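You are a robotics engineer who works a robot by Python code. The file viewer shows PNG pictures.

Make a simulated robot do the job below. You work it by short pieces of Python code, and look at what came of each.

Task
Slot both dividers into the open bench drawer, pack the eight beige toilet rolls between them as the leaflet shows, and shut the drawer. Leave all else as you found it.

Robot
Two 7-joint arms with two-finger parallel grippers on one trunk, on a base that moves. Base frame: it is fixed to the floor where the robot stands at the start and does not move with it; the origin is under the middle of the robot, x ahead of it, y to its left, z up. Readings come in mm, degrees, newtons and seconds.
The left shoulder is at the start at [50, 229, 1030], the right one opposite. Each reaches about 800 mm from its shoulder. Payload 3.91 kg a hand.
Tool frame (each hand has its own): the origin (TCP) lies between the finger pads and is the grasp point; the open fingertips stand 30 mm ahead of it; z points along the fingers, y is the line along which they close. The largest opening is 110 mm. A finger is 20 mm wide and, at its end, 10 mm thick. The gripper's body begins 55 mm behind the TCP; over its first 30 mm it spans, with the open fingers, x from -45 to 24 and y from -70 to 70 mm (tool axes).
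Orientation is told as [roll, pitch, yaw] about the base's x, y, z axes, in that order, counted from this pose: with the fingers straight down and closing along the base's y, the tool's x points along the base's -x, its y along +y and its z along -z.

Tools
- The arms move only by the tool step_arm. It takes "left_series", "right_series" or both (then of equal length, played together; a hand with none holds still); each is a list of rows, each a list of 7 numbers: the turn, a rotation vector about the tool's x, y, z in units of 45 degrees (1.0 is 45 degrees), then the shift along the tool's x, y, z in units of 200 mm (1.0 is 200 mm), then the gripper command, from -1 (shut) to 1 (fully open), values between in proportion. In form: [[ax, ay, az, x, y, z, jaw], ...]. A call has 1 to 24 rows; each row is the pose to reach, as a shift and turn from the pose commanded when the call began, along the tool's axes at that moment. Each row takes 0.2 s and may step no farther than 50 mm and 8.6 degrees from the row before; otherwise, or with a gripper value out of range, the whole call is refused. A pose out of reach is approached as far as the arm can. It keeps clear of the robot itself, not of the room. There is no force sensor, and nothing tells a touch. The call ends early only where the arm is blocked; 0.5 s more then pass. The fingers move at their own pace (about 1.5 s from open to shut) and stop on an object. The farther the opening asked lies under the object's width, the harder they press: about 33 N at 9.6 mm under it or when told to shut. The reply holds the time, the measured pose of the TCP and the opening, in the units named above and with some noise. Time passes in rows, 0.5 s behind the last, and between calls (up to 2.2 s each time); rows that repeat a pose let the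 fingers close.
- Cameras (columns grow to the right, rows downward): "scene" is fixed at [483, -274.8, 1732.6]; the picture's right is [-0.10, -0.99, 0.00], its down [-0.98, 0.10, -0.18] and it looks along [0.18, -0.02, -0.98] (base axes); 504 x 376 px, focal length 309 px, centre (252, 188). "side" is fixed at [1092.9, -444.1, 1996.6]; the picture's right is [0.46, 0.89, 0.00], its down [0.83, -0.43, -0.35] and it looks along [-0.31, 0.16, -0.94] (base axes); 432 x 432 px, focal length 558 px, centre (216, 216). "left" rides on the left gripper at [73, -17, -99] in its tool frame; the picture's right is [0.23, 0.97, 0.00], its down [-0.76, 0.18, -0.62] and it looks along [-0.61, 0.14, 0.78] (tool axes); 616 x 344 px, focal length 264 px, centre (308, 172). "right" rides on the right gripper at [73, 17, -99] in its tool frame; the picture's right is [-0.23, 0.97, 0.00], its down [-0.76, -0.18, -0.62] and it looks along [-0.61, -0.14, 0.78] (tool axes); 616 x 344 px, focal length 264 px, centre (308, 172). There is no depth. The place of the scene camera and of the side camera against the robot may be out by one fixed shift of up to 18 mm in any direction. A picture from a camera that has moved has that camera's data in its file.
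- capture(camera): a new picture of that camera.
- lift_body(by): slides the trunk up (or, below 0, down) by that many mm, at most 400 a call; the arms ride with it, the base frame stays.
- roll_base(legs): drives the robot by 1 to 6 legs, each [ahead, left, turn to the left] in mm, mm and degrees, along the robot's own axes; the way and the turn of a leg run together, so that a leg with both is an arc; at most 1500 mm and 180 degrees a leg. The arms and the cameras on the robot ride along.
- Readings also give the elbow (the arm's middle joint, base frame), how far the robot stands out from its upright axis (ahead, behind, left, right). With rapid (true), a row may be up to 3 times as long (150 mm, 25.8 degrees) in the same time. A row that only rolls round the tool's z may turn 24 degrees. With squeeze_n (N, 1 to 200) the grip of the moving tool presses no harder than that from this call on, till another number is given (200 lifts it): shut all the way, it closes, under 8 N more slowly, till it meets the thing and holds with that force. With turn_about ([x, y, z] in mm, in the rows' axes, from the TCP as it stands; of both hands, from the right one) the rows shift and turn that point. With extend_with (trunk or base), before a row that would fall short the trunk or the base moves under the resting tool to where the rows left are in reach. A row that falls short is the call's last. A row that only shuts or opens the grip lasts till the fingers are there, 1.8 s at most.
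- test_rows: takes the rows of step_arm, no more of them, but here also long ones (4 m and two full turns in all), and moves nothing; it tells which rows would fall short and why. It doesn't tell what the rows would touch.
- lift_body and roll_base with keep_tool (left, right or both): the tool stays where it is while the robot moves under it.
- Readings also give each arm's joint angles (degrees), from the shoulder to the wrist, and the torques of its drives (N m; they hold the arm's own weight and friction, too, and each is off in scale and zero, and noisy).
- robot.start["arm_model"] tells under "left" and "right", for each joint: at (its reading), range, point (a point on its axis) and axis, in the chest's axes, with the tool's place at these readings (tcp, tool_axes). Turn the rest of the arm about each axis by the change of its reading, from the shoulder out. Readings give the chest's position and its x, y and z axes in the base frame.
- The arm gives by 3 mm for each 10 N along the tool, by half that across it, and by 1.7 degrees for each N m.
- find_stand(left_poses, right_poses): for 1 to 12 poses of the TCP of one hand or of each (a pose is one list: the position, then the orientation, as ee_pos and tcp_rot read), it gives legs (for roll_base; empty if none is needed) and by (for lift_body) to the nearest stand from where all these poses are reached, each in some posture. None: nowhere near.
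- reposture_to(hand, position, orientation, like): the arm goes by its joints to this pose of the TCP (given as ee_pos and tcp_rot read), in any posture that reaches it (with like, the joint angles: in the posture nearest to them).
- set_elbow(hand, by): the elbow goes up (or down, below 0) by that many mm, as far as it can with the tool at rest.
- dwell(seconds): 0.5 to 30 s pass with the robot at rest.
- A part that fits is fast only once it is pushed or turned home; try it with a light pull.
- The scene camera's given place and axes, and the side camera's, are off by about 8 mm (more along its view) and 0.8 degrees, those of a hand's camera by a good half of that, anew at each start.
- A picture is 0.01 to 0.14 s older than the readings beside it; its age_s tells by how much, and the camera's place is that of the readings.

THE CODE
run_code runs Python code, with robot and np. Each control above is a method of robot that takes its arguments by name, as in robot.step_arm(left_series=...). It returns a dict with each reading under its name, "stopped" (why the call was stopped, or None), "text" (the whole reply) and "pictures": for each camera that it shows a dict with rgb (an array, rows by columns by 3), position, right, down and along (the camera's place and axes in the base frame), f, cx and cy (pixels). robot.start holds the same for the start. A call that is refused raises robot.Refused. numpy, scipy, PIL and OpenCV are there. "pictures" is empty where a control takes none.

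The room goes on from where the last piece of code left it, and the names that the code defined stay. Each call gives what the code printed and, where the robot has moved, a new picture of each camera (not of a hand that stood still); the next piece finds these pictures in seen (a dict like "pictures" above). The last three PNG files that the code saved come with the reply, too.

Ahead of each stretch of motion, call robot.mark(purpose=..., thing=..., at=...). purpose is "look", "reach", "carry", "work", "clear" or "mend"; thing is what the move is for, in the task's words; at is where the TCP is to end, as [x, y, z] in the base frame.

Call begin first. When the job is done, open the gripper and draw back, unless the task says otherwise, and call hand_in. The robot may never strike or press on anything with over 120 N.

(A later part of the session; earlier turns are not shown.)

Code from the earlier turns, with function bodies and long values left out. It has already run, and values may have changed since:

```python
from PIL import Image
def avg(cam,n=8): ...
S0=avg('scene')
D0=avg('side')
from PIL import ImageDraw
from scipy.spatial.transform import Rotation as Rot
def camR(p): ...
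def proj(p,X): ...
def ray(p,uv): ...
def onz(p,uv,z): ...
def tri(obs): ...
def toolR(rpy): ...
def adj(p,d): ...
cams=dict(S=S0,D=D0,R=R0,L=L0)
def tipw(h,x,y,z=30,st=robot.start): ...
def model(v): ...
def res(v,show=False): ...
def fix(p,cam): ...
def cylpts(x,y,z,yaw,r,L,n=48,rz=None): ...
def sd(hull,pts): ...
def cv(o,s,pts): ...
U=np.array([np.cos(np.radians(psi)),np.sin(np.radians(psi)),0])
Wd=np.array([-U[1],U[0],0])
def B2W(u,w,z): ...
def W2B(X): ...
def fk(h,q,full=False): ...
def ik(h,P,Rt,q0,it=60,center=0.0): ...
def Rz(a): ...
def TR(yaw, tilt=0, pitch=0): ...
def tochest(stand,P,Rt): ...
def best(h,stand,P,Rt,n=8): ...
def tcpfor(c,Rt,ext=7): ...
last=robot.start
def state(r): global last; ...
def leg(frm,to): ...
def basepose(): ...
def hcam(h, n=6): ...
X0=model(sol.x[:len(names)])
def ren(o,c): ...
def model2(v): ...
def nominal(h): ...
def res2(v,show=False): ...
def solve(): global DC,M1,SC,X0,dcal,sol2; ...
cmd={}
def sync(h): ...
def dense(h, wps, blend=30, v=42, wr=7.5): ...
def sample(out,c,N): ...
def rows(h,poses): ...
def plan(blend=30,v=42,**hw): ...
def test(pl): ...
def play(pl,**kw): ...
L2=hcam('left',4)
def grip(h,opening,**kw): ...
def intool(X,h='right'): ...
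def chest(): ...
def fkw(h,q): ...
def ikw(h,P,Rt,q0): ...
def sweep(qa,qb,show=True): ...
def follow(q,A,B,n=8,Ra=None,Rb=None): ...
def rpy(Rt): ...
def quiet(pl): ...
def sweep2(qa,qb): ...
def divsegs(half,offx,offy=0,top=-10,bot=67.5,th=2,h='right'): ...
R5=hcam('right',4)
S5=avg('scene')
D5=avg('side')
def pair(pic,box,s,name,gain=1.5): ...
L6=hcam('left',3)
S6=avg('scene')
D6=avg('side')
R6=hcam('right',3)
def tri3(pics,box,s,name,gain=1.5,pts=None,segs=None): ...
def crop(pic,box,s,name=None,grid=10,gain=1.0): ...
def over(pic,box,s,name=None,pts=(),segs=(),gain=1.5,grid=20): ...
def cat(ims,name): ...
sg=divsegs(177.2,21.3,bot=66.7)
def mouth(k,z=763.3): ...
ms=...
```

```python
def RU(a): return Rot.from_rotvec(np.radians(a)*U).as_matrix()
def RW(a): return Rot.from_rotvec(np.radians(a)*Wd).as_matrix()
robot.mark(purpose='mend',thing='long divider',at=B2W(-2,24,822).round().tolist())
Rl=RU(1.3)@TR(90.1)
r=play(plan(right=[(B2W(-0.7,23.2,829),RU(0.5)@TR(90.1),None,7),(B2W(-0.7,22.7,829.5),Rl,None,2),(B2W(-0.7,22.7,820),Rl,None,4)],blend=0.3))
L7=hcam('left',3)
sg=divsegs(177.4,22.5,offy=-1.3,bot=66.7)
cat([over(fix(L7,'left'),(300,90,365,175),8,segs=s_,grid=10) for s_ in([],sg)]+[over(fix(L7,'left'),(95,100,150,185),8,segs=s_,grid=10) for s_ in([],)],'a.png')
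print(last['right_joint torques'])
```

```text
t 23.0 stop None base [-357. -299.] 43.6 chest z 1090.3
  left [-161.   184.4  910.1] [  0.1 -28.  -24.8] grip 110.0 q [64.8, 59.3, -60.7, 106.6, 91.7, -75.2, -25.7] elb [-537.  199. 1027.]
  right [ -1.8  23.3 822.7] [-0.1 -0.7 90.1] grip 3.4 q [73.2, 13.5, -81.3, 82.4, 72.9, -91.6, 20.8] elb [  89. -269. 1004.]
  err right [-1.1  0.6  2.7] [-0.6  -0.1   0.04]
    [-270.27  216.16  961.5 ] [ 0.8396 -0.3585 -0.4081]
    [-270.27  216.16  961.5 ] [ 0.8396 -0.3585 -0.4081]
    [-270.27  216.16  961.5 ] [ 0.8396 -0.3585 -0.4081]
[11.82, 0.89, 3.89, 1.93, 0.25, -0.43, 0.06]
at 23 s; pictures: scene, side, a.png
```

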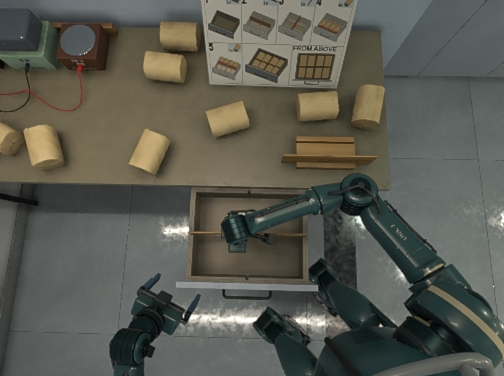

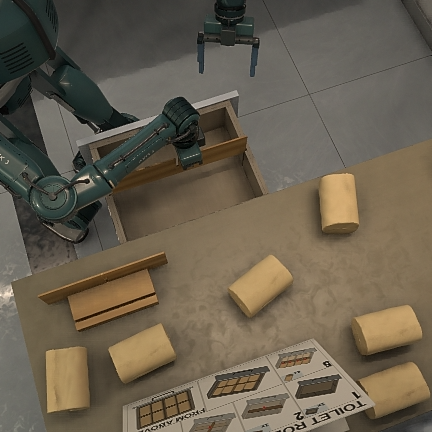

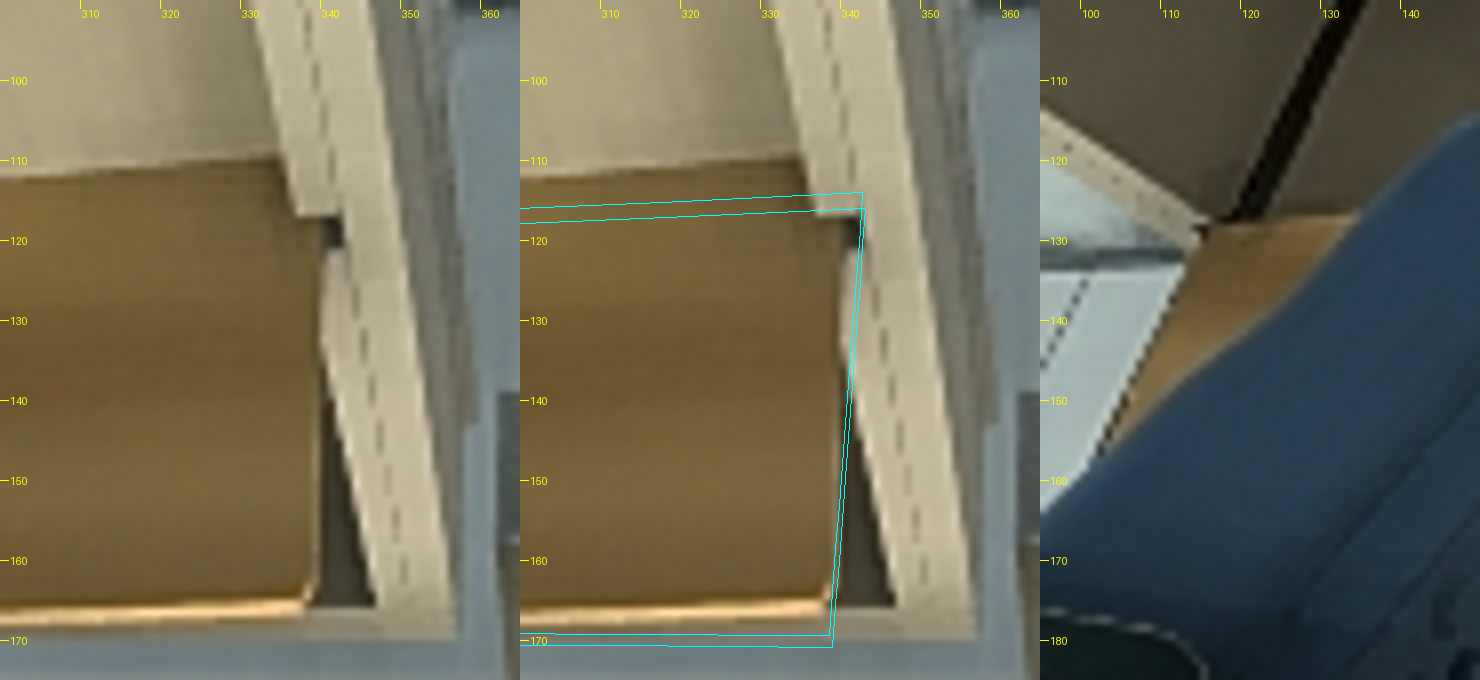

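```python
Rl=RU(2.25)@TR(90.1)
r=play(plan(right=[(B2W(-1.2,23.4,835),Rl,None,5)]))
L8=hcam('left',3);S8=avg('scene');R8=hcam('right',2)
def fitshow(Lp,Sp):
    cat([over(fix(Lp,'left'),(320,100,360,185),10,segs=s_,grid=10) for s_ in([],sg+mouth('gL'))]+[over(fix(Lp,'left'),(95,110,135,175),10,segs=s_,grid=10) for s_ in([],sg+mouth('gR'))],'a.png')
    cat([over(fix(Sp,'scene'),b,15,segs=s_,grid=10) for b in((182,221,208,243),(288,224,314,246)) for s_ in([],sg)],'b.png')
def lev(c,half=177.7,h=77,th=2,tilt=0,yaw=0):
    Rr=Rz(yaw)@RU(tilt);S=[]
    for y in(-th,th):
        P_=[B2W(*c)+Rr@(U*y+Wd*sx*half+np.array([0,0,z])) for sx,z in((1,h),(-1,h),(-1,0),(1,0))]; S+=[(P_[i],P_[(i+1)%4]) for i in range(4)]
    return S
sg=lev((-0.96,0.45,767),yaw=0.07); fitshow(L8,S8)
def band(Sp,x0,x1,z):
    c=fix(Sp,'scene'); g=Sp['rgb'].astype(float); out=[]
    for x in range(x0,x1):
        v0=int(proj(c,B2W(0,W2B(onz(c,(x,233),z))[1],z))[1]); col=(g[v0-4:v0+4,x,0]-g[v0-4:v0+4,x,2]); col=np.clip(col-np.percentile(col,35),0,None)**2
        out.append(W2B(onz(c,(x+.5,(col*(np.arange(v0-4,v0+4)+.5)).sum()/col.sum()),z)))
    return np.mean(out,0).round(1)
for Sp,z in((S5,851),(S6,831),(S8,844)): print(band(Sp,195,212,z),band(Sp,282,301,z))
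```

```text
t 24.4 stop None base [-357. -299.] 43.5 chest z 1090.4
  left [-162.5  185.2  908.6] [  0.1 -28.  -24.8] grip 110.0 q [64.8, 59.3, -60.7, 106.6, 91.7, -75.1, -25.7] elb [-537.  199. 1027.]
  right [ -2.6  21.7 835. ] [ 0.1 -2.2 89.8] grip 3.4 q [73.8, 14.5, -80.2, 84.6, 73.1, -91.8, 21.7] elb [  94. -270. 1009.]
  err right [-1.4 -1.7  0. ] [-0.05  0.1  -0.25]
    [-271.15  217.46  961.1 ] [ 0.84   -0.3582 -0.4076]
    [-271.15  217.46  961.1 ] [ 0.84   -0.3582 -0.4076]
    [-271.15  217.46  961.1 ] [ 0.84   -0.3582 -0.4076]
    [-18.71 -53.69 930.  ] [ 0.2202  0.6133 -0.7585]
    [-18.71 -53.69 930.  ] [ 0.2202  0.6133 -0.7585]
[ -2.3 126.8 851. ] [  -3.  -125.2  851. ]
[ -0.3 130.2 831. ] [  -0.5 -127.6  831. ]
[ -1.4 128.  844. ] [  -1.9 -126.   844. ]
at 24 s; pictures: scene, right, side, a.png, b.png
```

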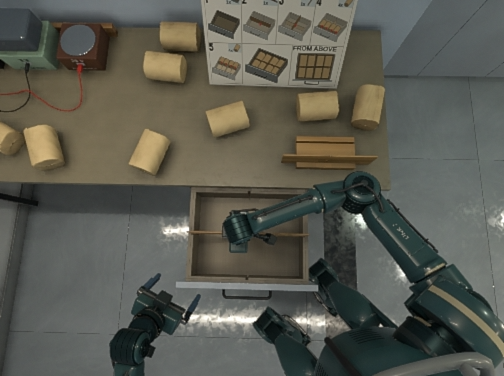

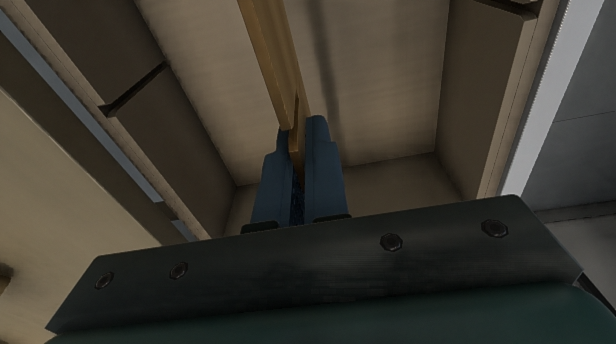

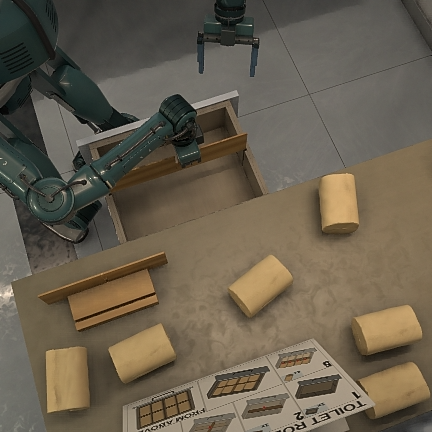

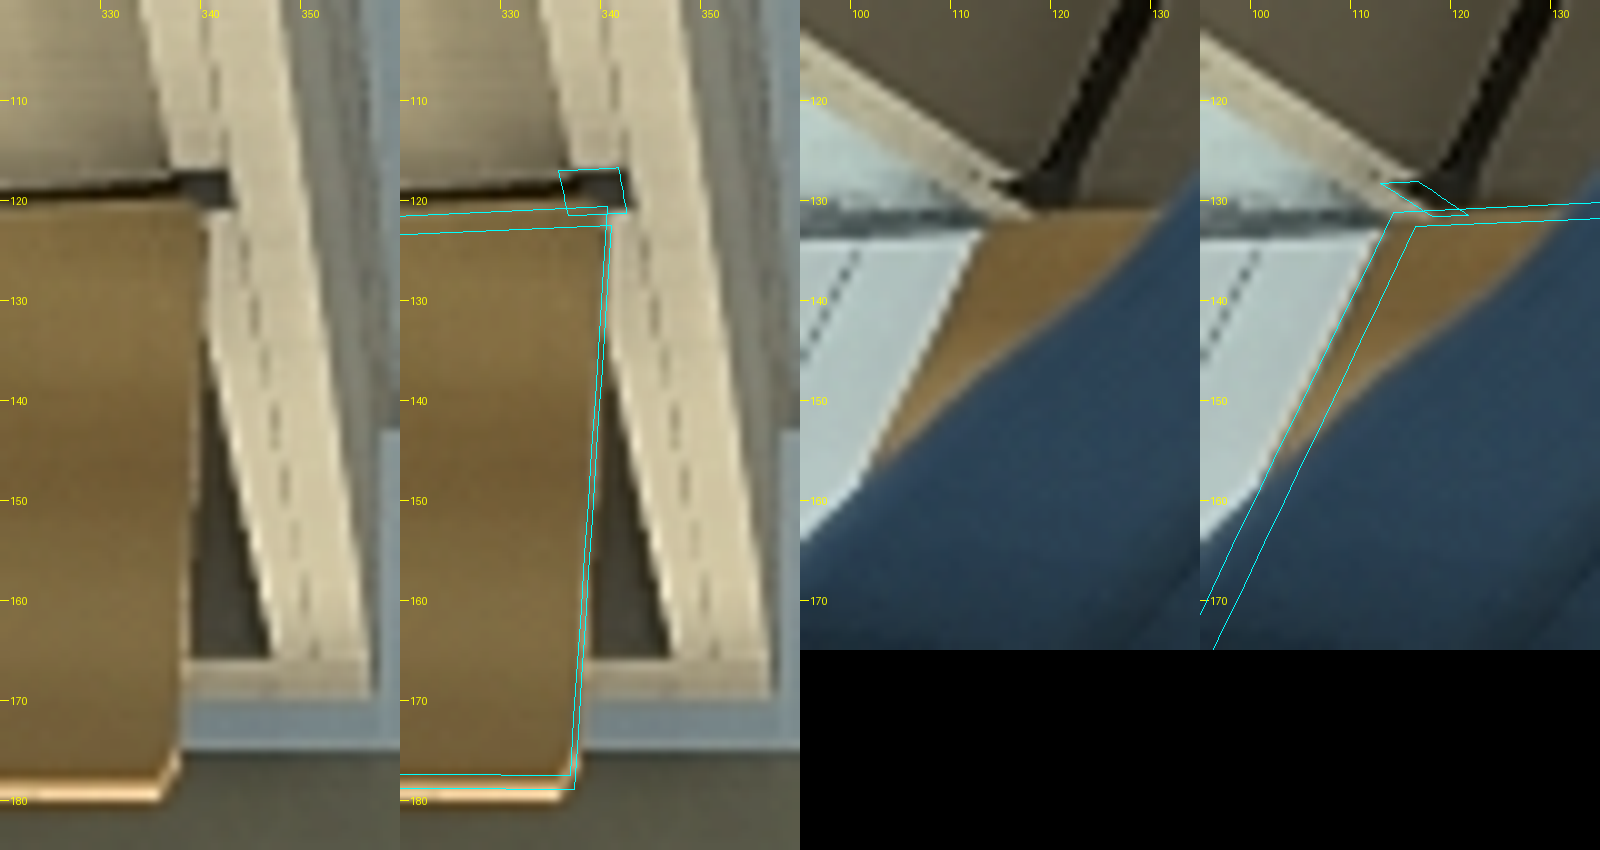

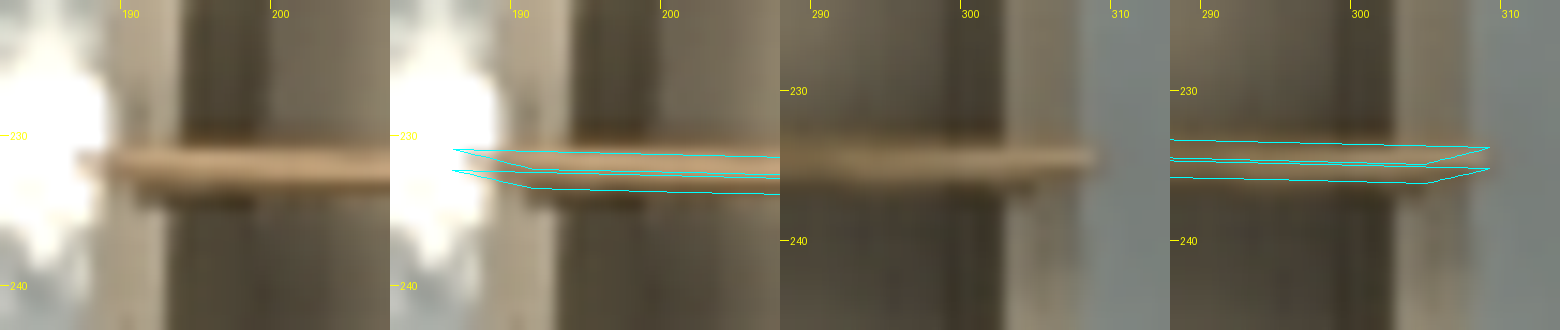

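```python
r=play(plan(right=[(B2W(-1.2,24.4,834),Rl,None,2),(B2W(-1.2,24.4,828.5),Rl,None,3)],blend=0.3))
L9=hcam('left',3);S9=avg('scene')
sg=lev((-0.96,0.45,762),yaw=0.07); fitshow(L9,S9)
print(band(S9,195,212,839),band(S9,282,301,839))
```

```text
t 25.6 stop None base [-357. -299.] 43.5 chest z 1090.4
  left [-162.5  185.2  908.5] [  0.1 -28.  -24.8] grip 110.0 q [64.8, 59.3, -60.7, 106.6, 91.7, -75.1, -25.7] elb [-537.  199. 1027.]
  right [ -1.9  25.2 829.3] [ 0.1 -2.2 89.8] grip 3.4 q [73.3, 14.2, -80.5, 83.8, 72.6, -91.2, 21.4] elb [  92. -266. 1003.]
  err right [-0.7  0.8  0.8] [-0.05  0.1  -0.25]
    [-271.24  217.45  961.  ] [ 0.8401 -0.3581 -0.4076]
    [-271.24  217.45  961.  ] [ 0.8401 -0.3581 -0.4076]
    [-271.24  217.45  961.  ] [ 0.8401 -0.3581 -0.4076]
[ -1.5 128.8 839. ] [  -2.1 -126.6  839. ]
at 26 s; pictures: scene, right, side, a.png, b.png
```

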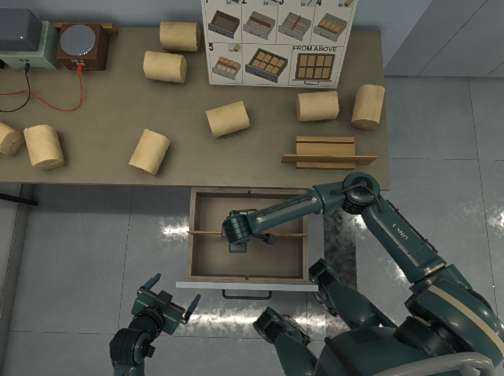

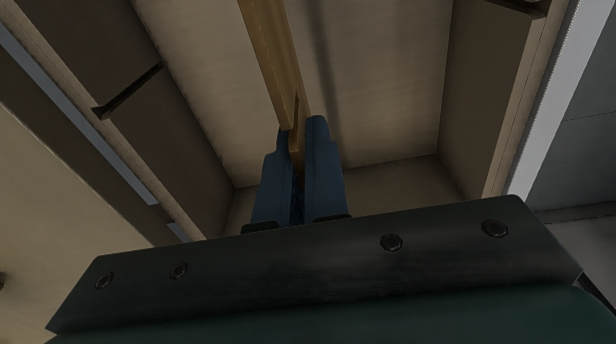

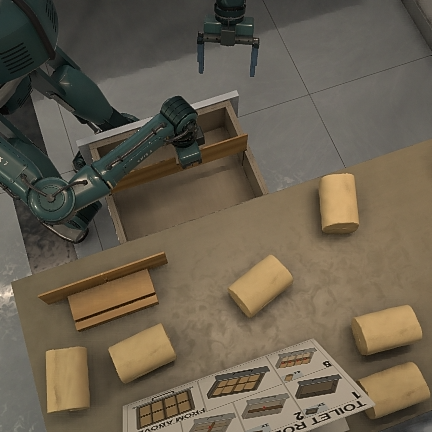

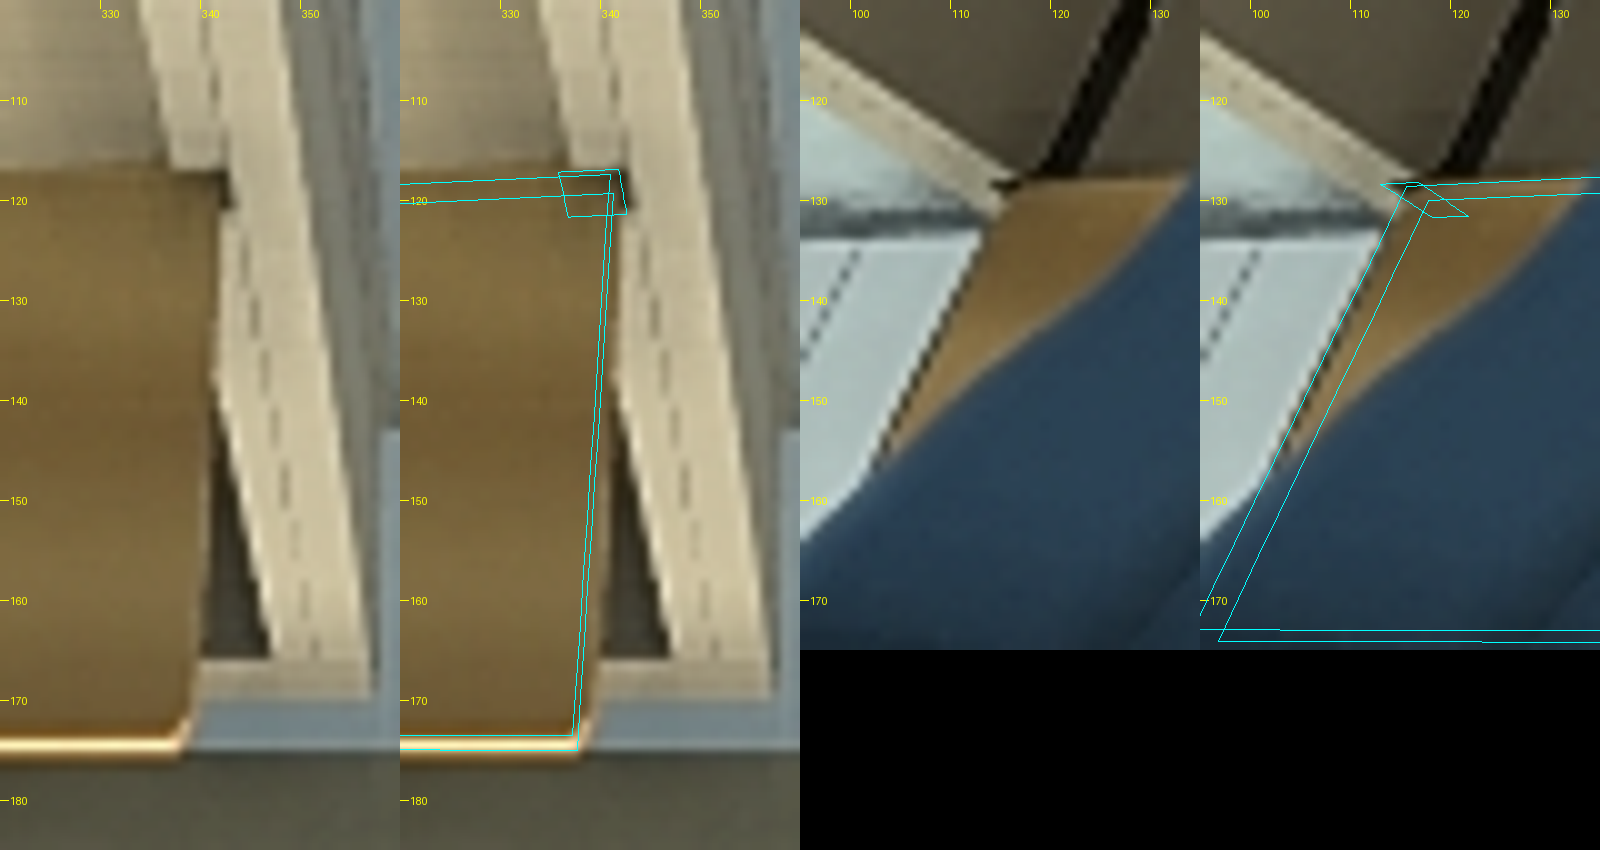

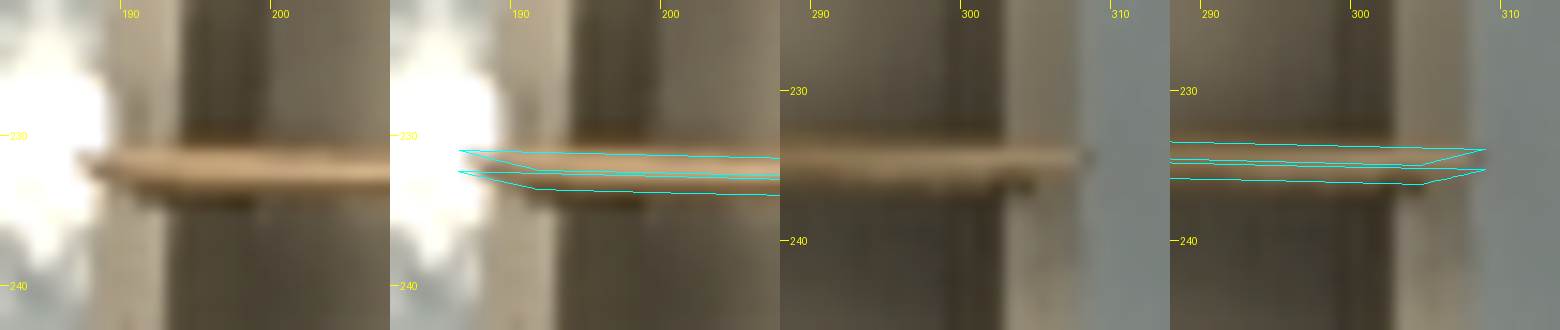

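```python
robot.mark(purpose='work',thing='long divider',at=B2W(-2,25,735).round().tolist())
r=play(plan(right=[(B2W(-1.2,24.3,815),RU(2.25)@TR(90.2),None,4)]))
L9=hcam('left',3);S9=avg('scene',4)
sg=lev((-0.96,0.45,748),yaw=0.07); fitshow(L9,S9)
print(band(S9,195,212,825),band(S9,282,301,825))
```

```text
t 27.0 stop None base [-357. -299.] 43.5 chest z 1090.4
  left [-162.5  185.2  908.6] [  0.1 -28.  -24.8] grip 110.0 q [64.8, 59.3, -60.7, 106.6, 91.7, -75.1, -25.7] elb [-537.  199. 1027.]
  right [  0.5  23.9 815. ] [ 0.1 -2.2 89.8] grip 3.4 q [72.1, 14.3, -81.1, 83.2, 71.6, -89.9, 20.8] elb [  89. -270. 1000.]
  err right [ 1.7 -0.4  0. ] [-0.05  0.11 -0.35]
    [-271.23  217.35  961.1 ] [ 0.8401 -0.3581 -0.4076]
    [-271.23  217.35  961.1 ] [ 0.8401 -0.3581 -0.4076]
    [-271.23  217.35  961.1 ] [ 0.8401 -0.3581 -0.4076]
[ -0.  131.2 825. ] [  -0.5 -128.3  825. ]
at 27 s; pictures: scene, right, side, a.png, b.png
```

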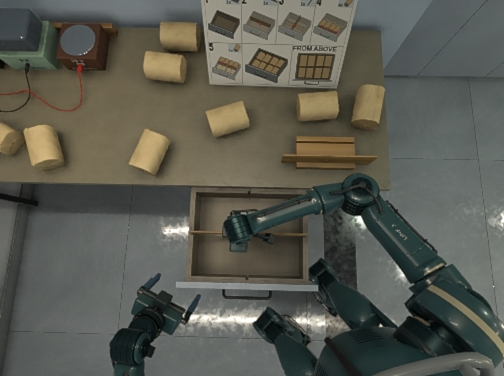

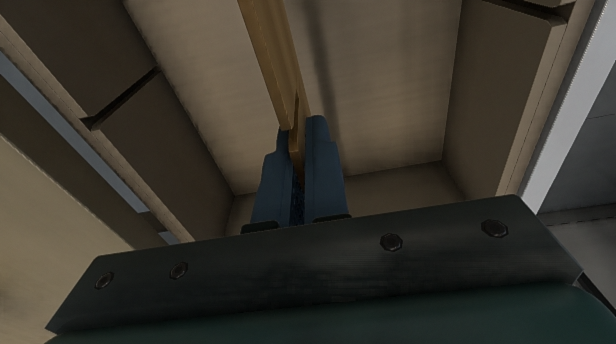

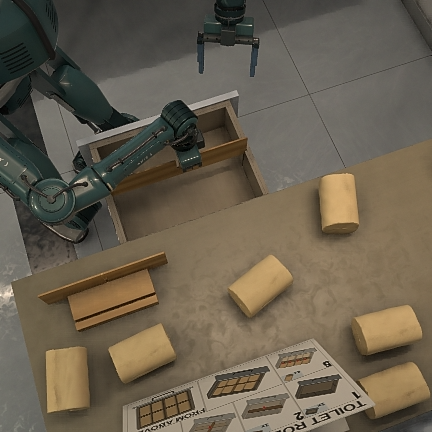

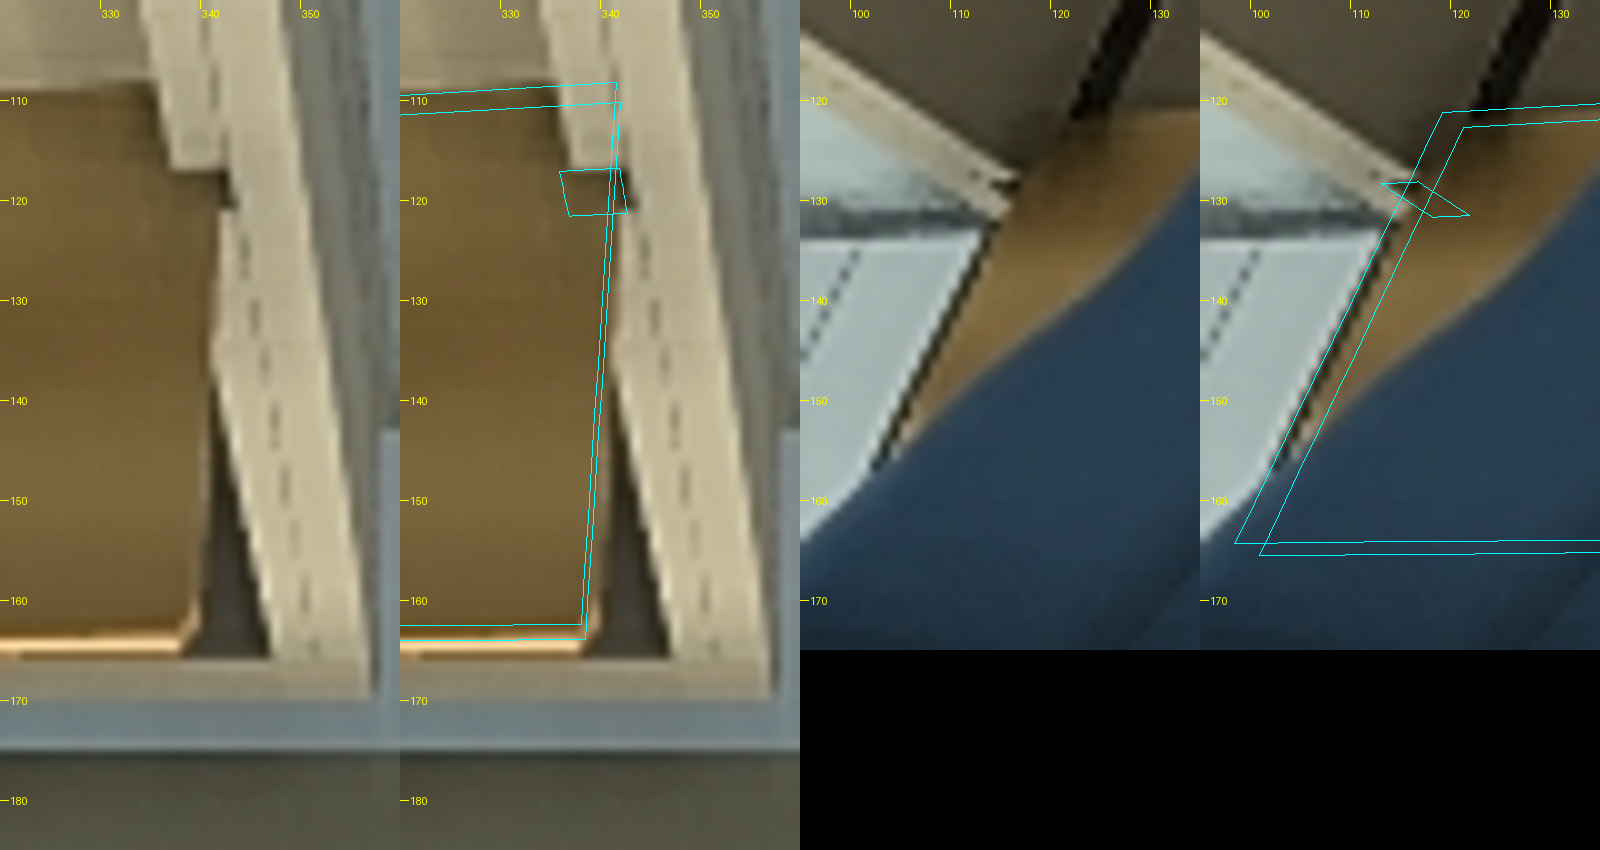

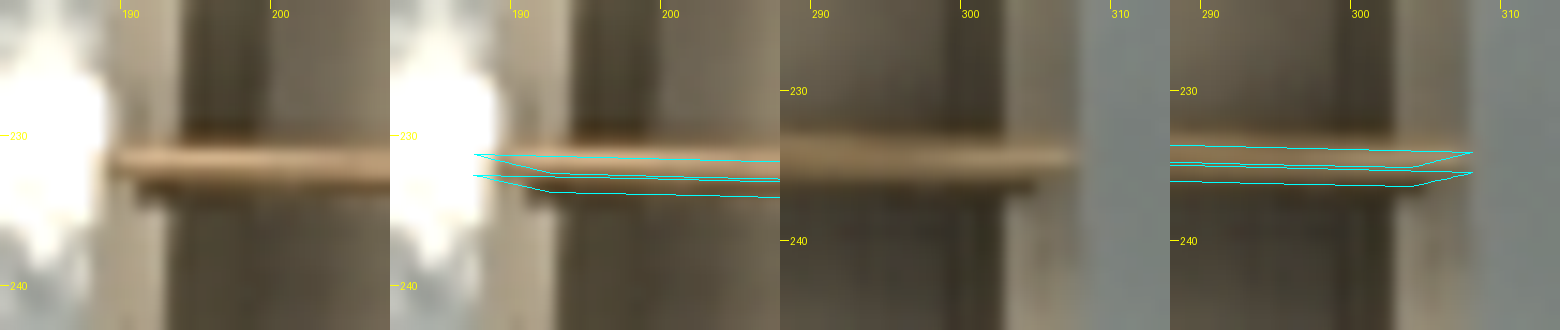

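```python
r=play(plan(right=[(B2W(-2.0,24.2,795),None,None,10),(B2W(-2.0,24.2,745),None,None,14),(B2W(-2.0,24.2,732),None,None,6)],blend=3))
L9=hcam('left',3);S9=avg('scene',4);R9=hcam('right',2)
sg=lev((-0.96,0.45,667.3),yaw=0.07)
over(fix(L9,'left'),(90,30,380,190),5,'a.png',segs=sg,grid=10); print(last['right_joint torques'])
```

```text
t 29.1 stop None base [-357. -299.] 43.5 chest z 1090.4
  left [-162.5  185.2  908.5] [  0.1 -28.  -24.8] grip 110.0 q [64.8, 59.3, -60.7, 106.6, 91.7, -75.1, -25.7] elb [-537.  199. 1027.]
  right [ -0.6  22.5 731.4] [ 0.1 -2.2 89.8] grip 3.4 q [64.7, 12.6, -84.7, 76.8, 65.4, -81.9, 18.1] elb [  72. -272.  964.]
  err right [ 1.4 -1.7 -0.6] [-0.05  0.11 -0.35]
    [-271.24  217.45  961.  ] [ 0.84   -0.3581 -0.4076]
    [-271.24  217.45  961.  ] [ 0.84   -0.3581 -0.4076]
    [-271.24  217.45  961.  ] [ 0.84   -0.3581 -0.4076]
    [-18.16 -53.32 829.1 ] [ 0.22    0.6134 -0.7585]
    [-18.16 -53.32 829.1 ] [ 0.22    0.6134 -0.7585]
[13.79, -1.57, 5.24, 1.57, 0.01, -0.07, -0.04]
at 29 s; pictures: scene, right, side, a.png
```

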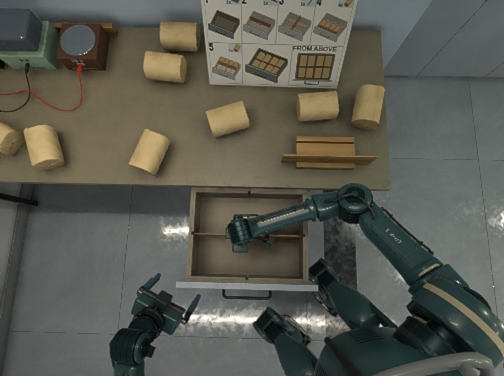

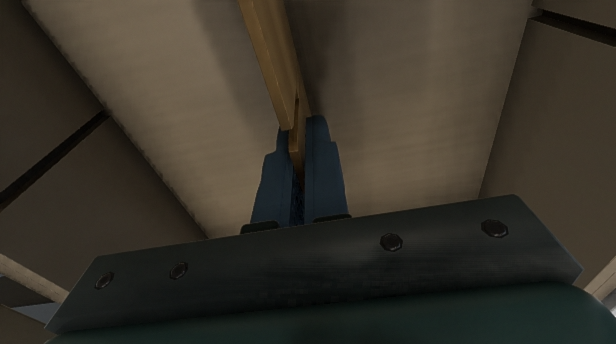

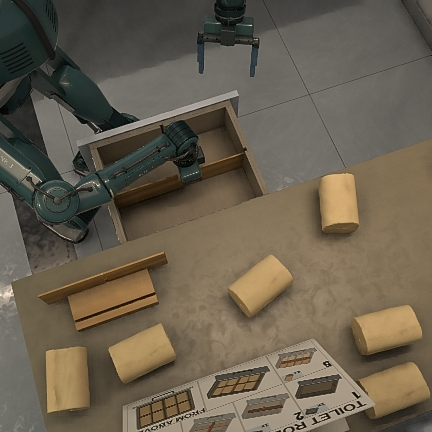

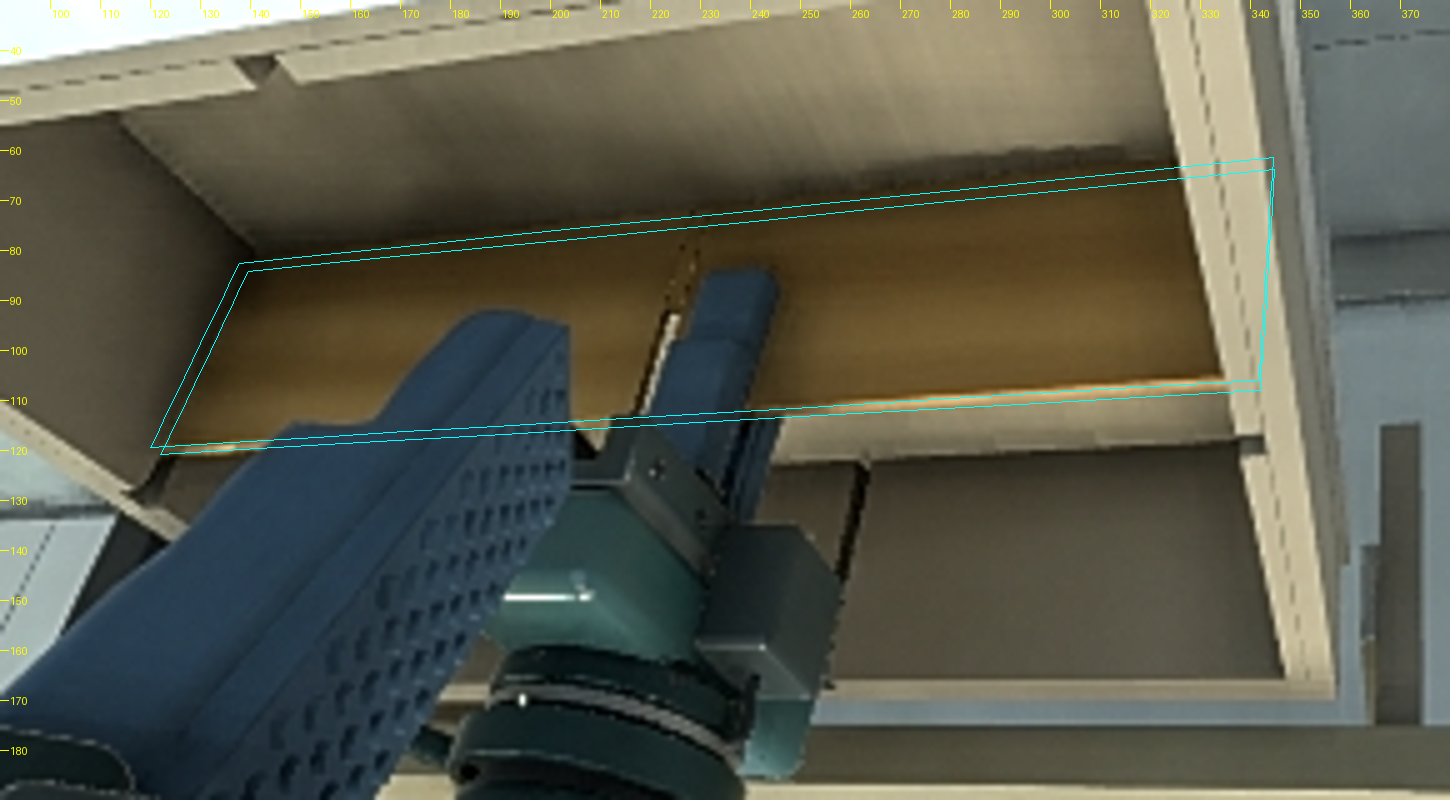

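```python
robot.mark(purpose='clear',thing='long divider',at=B2W(-2,24,820).round().tolist())
r=grip('right',24)
robot.mark(purpose='reach',thing='short divider',at=B2W(222.3,-211,872).round().tolist())
pl=plan(right=[(B2W(-2,24,830),TR(90.1),30,35),(B2W(130,-120,945),None,None),(B2W(222.3,-211,948),None,None,36),(B2W(222.3,-211,871),None,26,22)],blend=[40,50,28])
r=test(pl)
if 'every row' in r['text']:
    r=play(pl); R10=hcam('right',3); over(fix(R10,'right'),(200,0,450,240),5,'a.png',gain=1.5,grid=10)
```

```text
t 29.9 stop None base [-357. -299.] 43.5 chest z 1090.4
  left [-162.5  185.2  908.5] [  0.1 -28.  -24.8] grip 110.0 q [64.8, 59.3, -60.7, 106.6, 91.7, -75.1, -25.7] elb [-537.  199. 1027.]
  right [ -0.7  22.5 731.4] [ 0.1 -2.2 89.8] grip 24.6 q [64.7, 12.6, -84.7, 76.8, 65.4, -81.9, 18.0] elb [  72. -272.  964.]
  err right [ 1.3 -1.7 -0.6] [-0.05  0.11 -0.35]
16 rows; every row is in reach
t 33.8 stop None base [-357. -299.] 43.5 chest z 1090.3
  left [-162.5  185.2  908.6] [  0.1 -28.  -24.8] grip 110.0 q [64.8, 59.3, -60.7, 106.6, 91.7, -75.1, -25.7] elb [-537.  199. 1027.]
  right [ 223.1 -211.5  870.4] [ 0.1  0.1 90.2] grip 26.1 q [72.3, 58.9, -71.5, 94.4, 81.3, -94.1, -12.8] elb [ 135. -499. 1045.]
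  err right [ 0.8 -0.5 -0.6] [-0.1   0.1   0.14]
    [ 205.64 -283.8   970.3 ] [ 0.2159  0.5806 -0.7851]
    [ 205.64 -283.8   970.3 ] [ 0.2159  0.5806 -0.7851]
    [ 205.64 -283.8   970.3 ] [ 0.2159  0.5806 -0.7851]
at 34 s; pictures: scene, right, side, a.png
```

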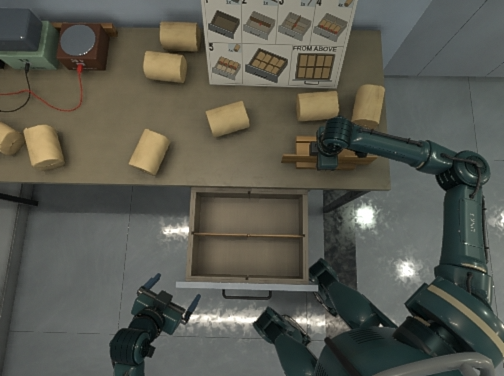

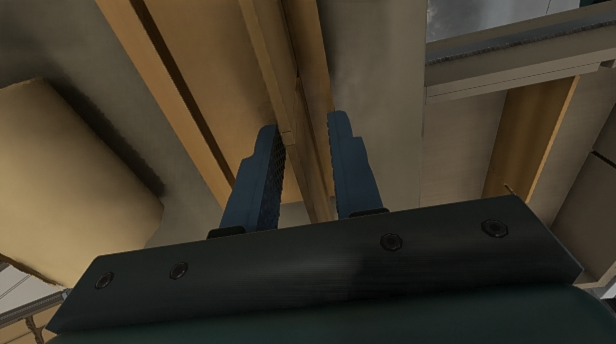

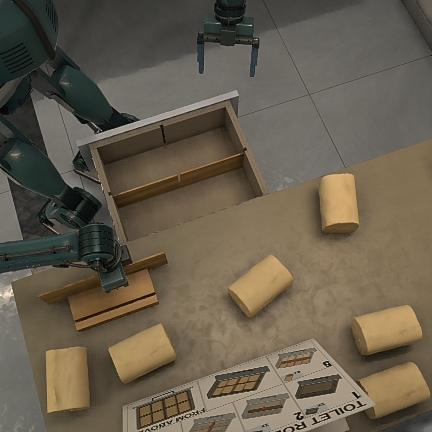

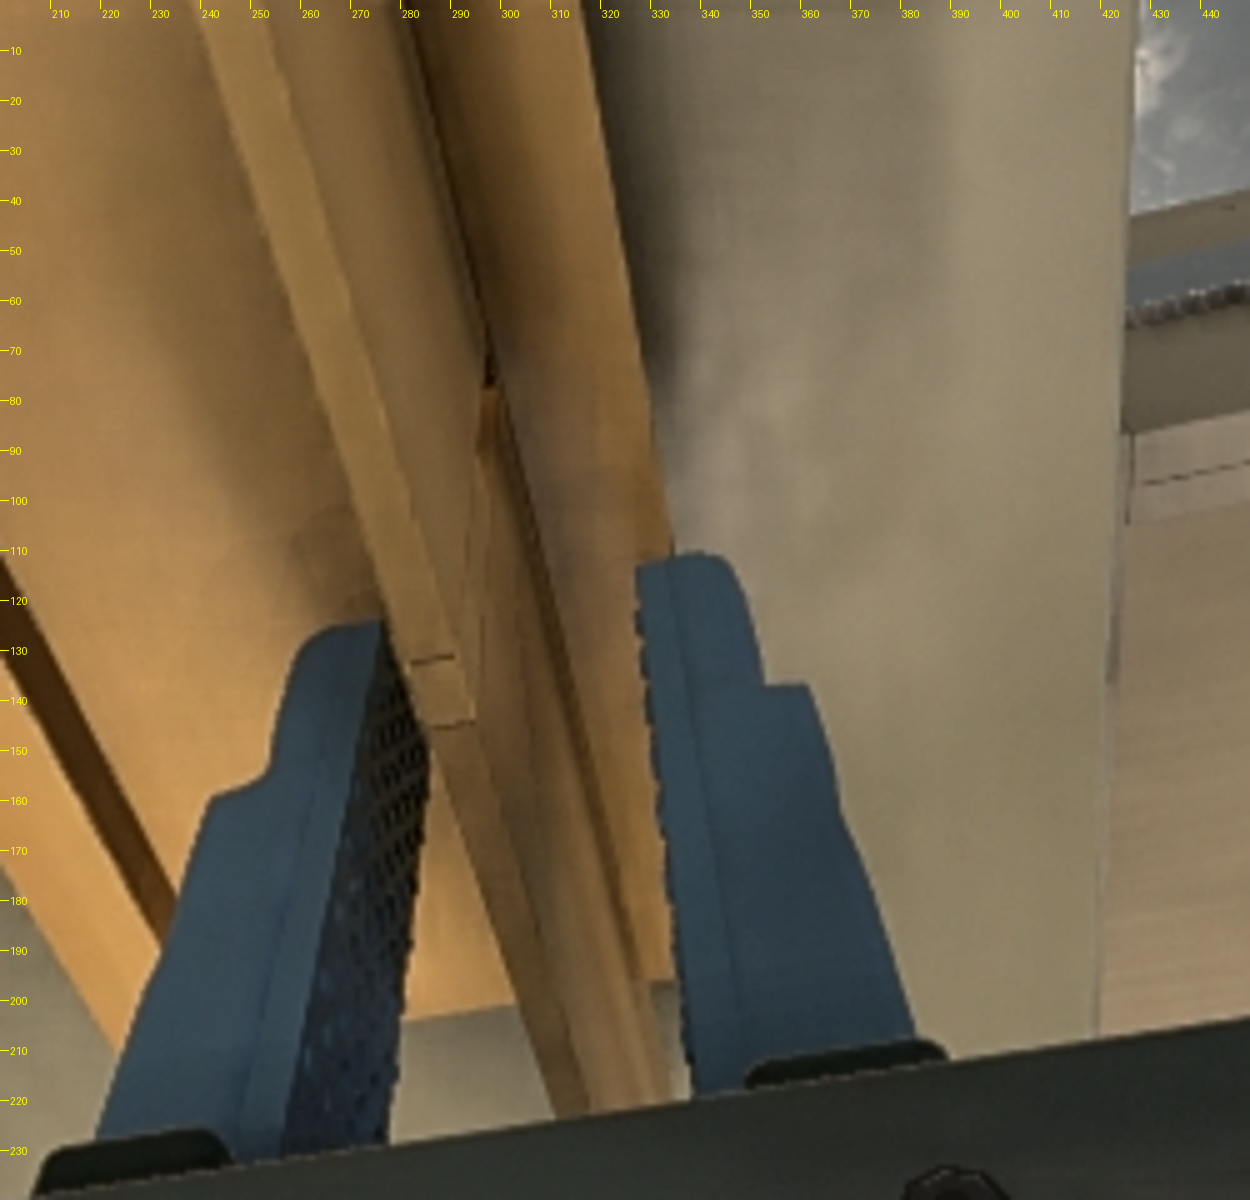

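```python
r=grip('right',0)
R11=hcam('right',3);S11=avg('scene');L11=hcam('left',3)
print('seated band',band(S11,198,215,744),band(S11,282,299,744))
def camtool(p,h='right'):
    # camera in the tool frame (calibrated, from the start picture)
    c=fix(cams['R' if h=='right' else 'L'],h); Rt=toolR(robot.start[h+'_tcp_rot']); q=dict(p)
    q['position']=Rt.T@(c['position']-np.array(robot.start[h+'_ee_pos'])); q['right'],q['down'],q['along']=(Rt.T@camR(c)).T; return q
ct=camtool(R11); print(ct['position'])
print('long notch',onz(ct,(290.2,136.7),-10.1).round(1),'short bridge',onz(ct,(287,138.3),-12.4).round(1))
cat([over(fix(R11,'right'),(220,0,360,230),4,gain=1.5,grid=10)],'a.png')
over(fix(L11,'left'),(90,30,380,190),5,'b.png',segs=sg,grid=10)
```

```text
t 34.6 stop None base [-357. -299.] 43.5 chest z 1090.3
  left [-162.5  185.2  908.6] [  0.1 -28.  -24.8] grip 110.0 q [64.8, 59.3, -60.7, 106.6, 91.7, -75.1, -25.7] elb [-537.  199. 1027.]
  right [ 223.1 -211.5  870.3] [ 0.1  0.1 90.2] grip 3.3 q [72.3, 58.9, -71.5, 94.4, 81.3, -94.1, -12.8] elb [ 141. -497. 1044.]
  err right [ 0.8 -0.5 -0.7] [-0.1   0.1   0.14]
    [ 205.64 -283.8   970.2 ] [ 0.2159  0.5802 -0.7854]
    [ 205.64 -283.8   970.2 ] [ 0.2159  0.5802 -0.7854]
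    [ 205.64 -283.8   970.2 ] [ 0.2159  0.5802 -0.7854]
    [-271.23  217.35  961.1 ] [ 0.8401 -0.3582 -0.4075]
    [-271.23  217.35  961.1 ] [ 0.8401 -0.3582 -0.4075]
    [-271.23  217.35  961.1 ] [ 0.8401 -0.3582 -0.4075]
seated band [ -2.3 134.5 744. ] [  -2.1 -134.6  744. ]
[ 72.70388427  17.64526191 -97.36765278]
long notch [ 23.2  -0.4 -10.1] short bridge [ 24.1  -1.2 -12.4]
at 35 s; pictures: scene, right, side, a.png, b.png
```

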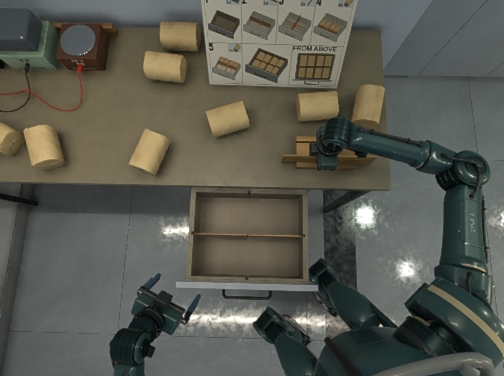

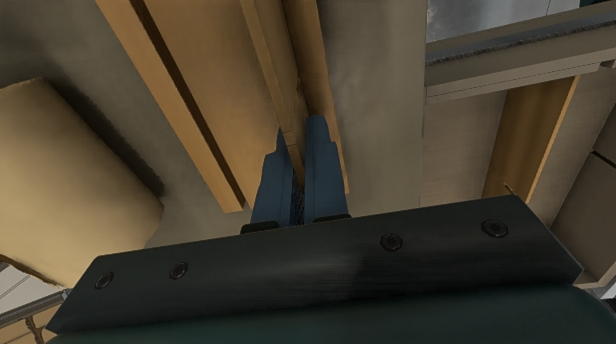

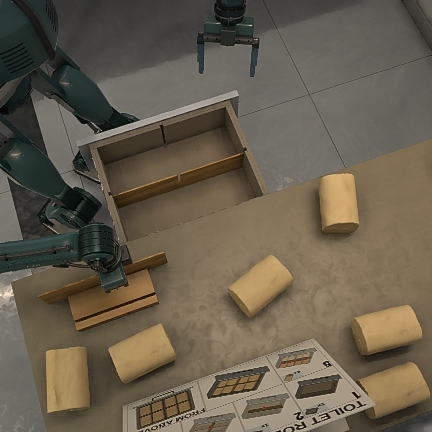

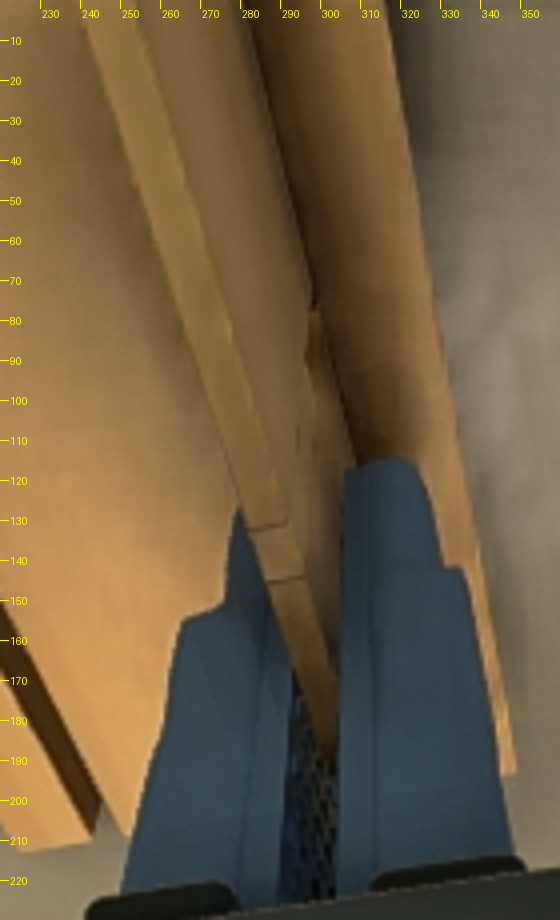

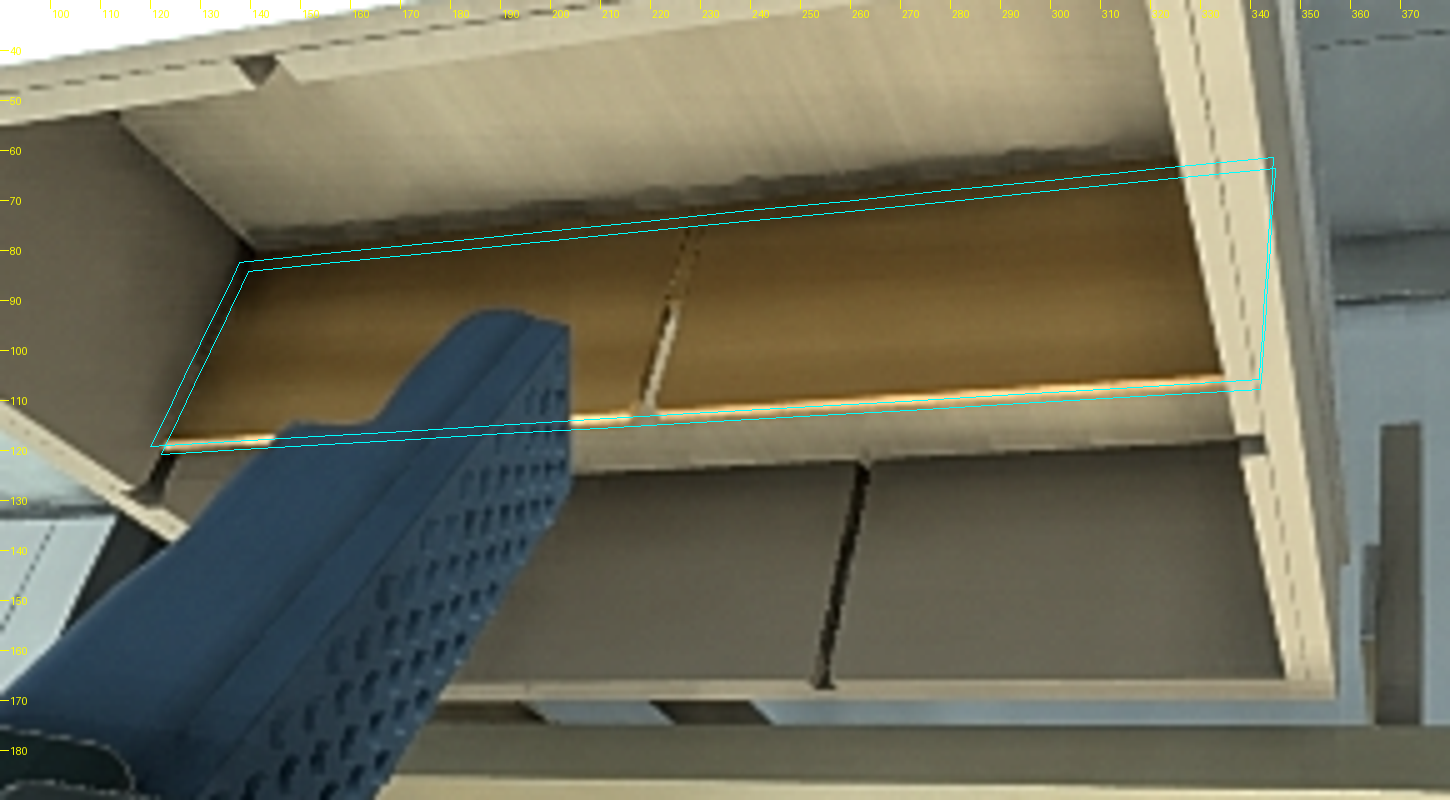

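```python
robot.mark(purpose='carry',thing='short divider',at=B2W(22.2,1.7,732).round().tolist())
p0=cmd['right'][0]
pl=plan(right=[(p0+[0,0,26],None,None,16),(p0+[0,0,62],None,None,30),(B2W(22.2,1.7,915),TR(0.1),None),(B2W(22.2,1.7,845),TR(0.1),None,28),(B2W(22.2,1.7,832),None,None,6)],blend=[8,17,30,4])
r=test(pl)
def levs(c,half=136.4,h=77,th=2,tilt=0,yaw=0.07):
    Rr=Rz(yaw)@RW(tilt);S=[]
    for y in(-th,th):
        P_=[B2W(*c)+Rr@(Wd*y+U*sx*half+np.array([0,0,z])) for sx,z in((1,h),(-1,h),(-1,0),(1,0))]; S+=[(P_[i],P_[(i+1)%4]) for i in range(4)]
    return S
def shortshow(zb):
    global Lc,Sc,Dc,Rc
    Lc=hcam('left',3);Sc=avg('scene',6);Dc=avg('side',6);Rc=hcam('right',2); sg=levs((-0.96,0.45,zb))+mouth('gF')+mouth('gB')
    cat([over(fix(Lc,'left'),(110,25,170,115),7,segs=s_,grid=10) for s_ in([],sg)]+[over(fix(Lc,'left'),(230,135,275,205),8,segs=s_,grid=10) for s_ in([],sg)],'a.png')
    cat([over(fix(Sc,'scene'),b,14,segs=s_,grid=10) for b in((236,178,262,208),(234,262,260,292)) for s_ in([],sg)],'b.png')
    cat([over(fix(Dc,'side'),(145,100,180,145),10,segs=s_,grid=10) for s_ in([],sg)]+[over(fix(Rc,'right'),(270,140,360,230),5,segs=s_,grid=10,gain=2.5) for s_ in([],mouth('gB'))],'c.png')
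if 'every row' in r['text']:
    r=play(pl); shortshow(767)
```

```text
20 rows; every row is in reach
t 38.9 stop None base [-357. -299.] 43.5 chest z 1092.7
  left [-162.5  185.2  908.5] [  0.1 -28.  -24.8] grip 110.0 q [64.6, 59.3, -60.8, 106.5, 91.5, -74.9, -25.8] elb [-537.  201. 1027.]
  right [ 23.6   1.7 831.8] [ 0.1 -0.1  0.2] grip 3.3 q [71.2, 18.0, -77.0, 85.8, 71.5, -95.4, 108.1] elb [  99. -287. 1001.]
  err right [ 1.4 -0.  -0.2] [ 0.1  -0.1   0.14]
    [-271.15  217.46  961.  ] [ 0.84   -0.3582 -0.4076]
    [-271.15  217.46  961.  ] [ 0.84   -0.3582 -0.4076]
    [-271.15  217.46  961.  ] [ 0.84   -0.3582 -0.4076]
    [-50.41  17.03 930.7 ] [ 0.5866 -0.217  -0.7802]
    [-50.41  17.03 930.7 ] [ 0.5866 -0.217  -0.7802]
at 39 s; pictures: scene, right, side, a.png, b.png, c.png
```

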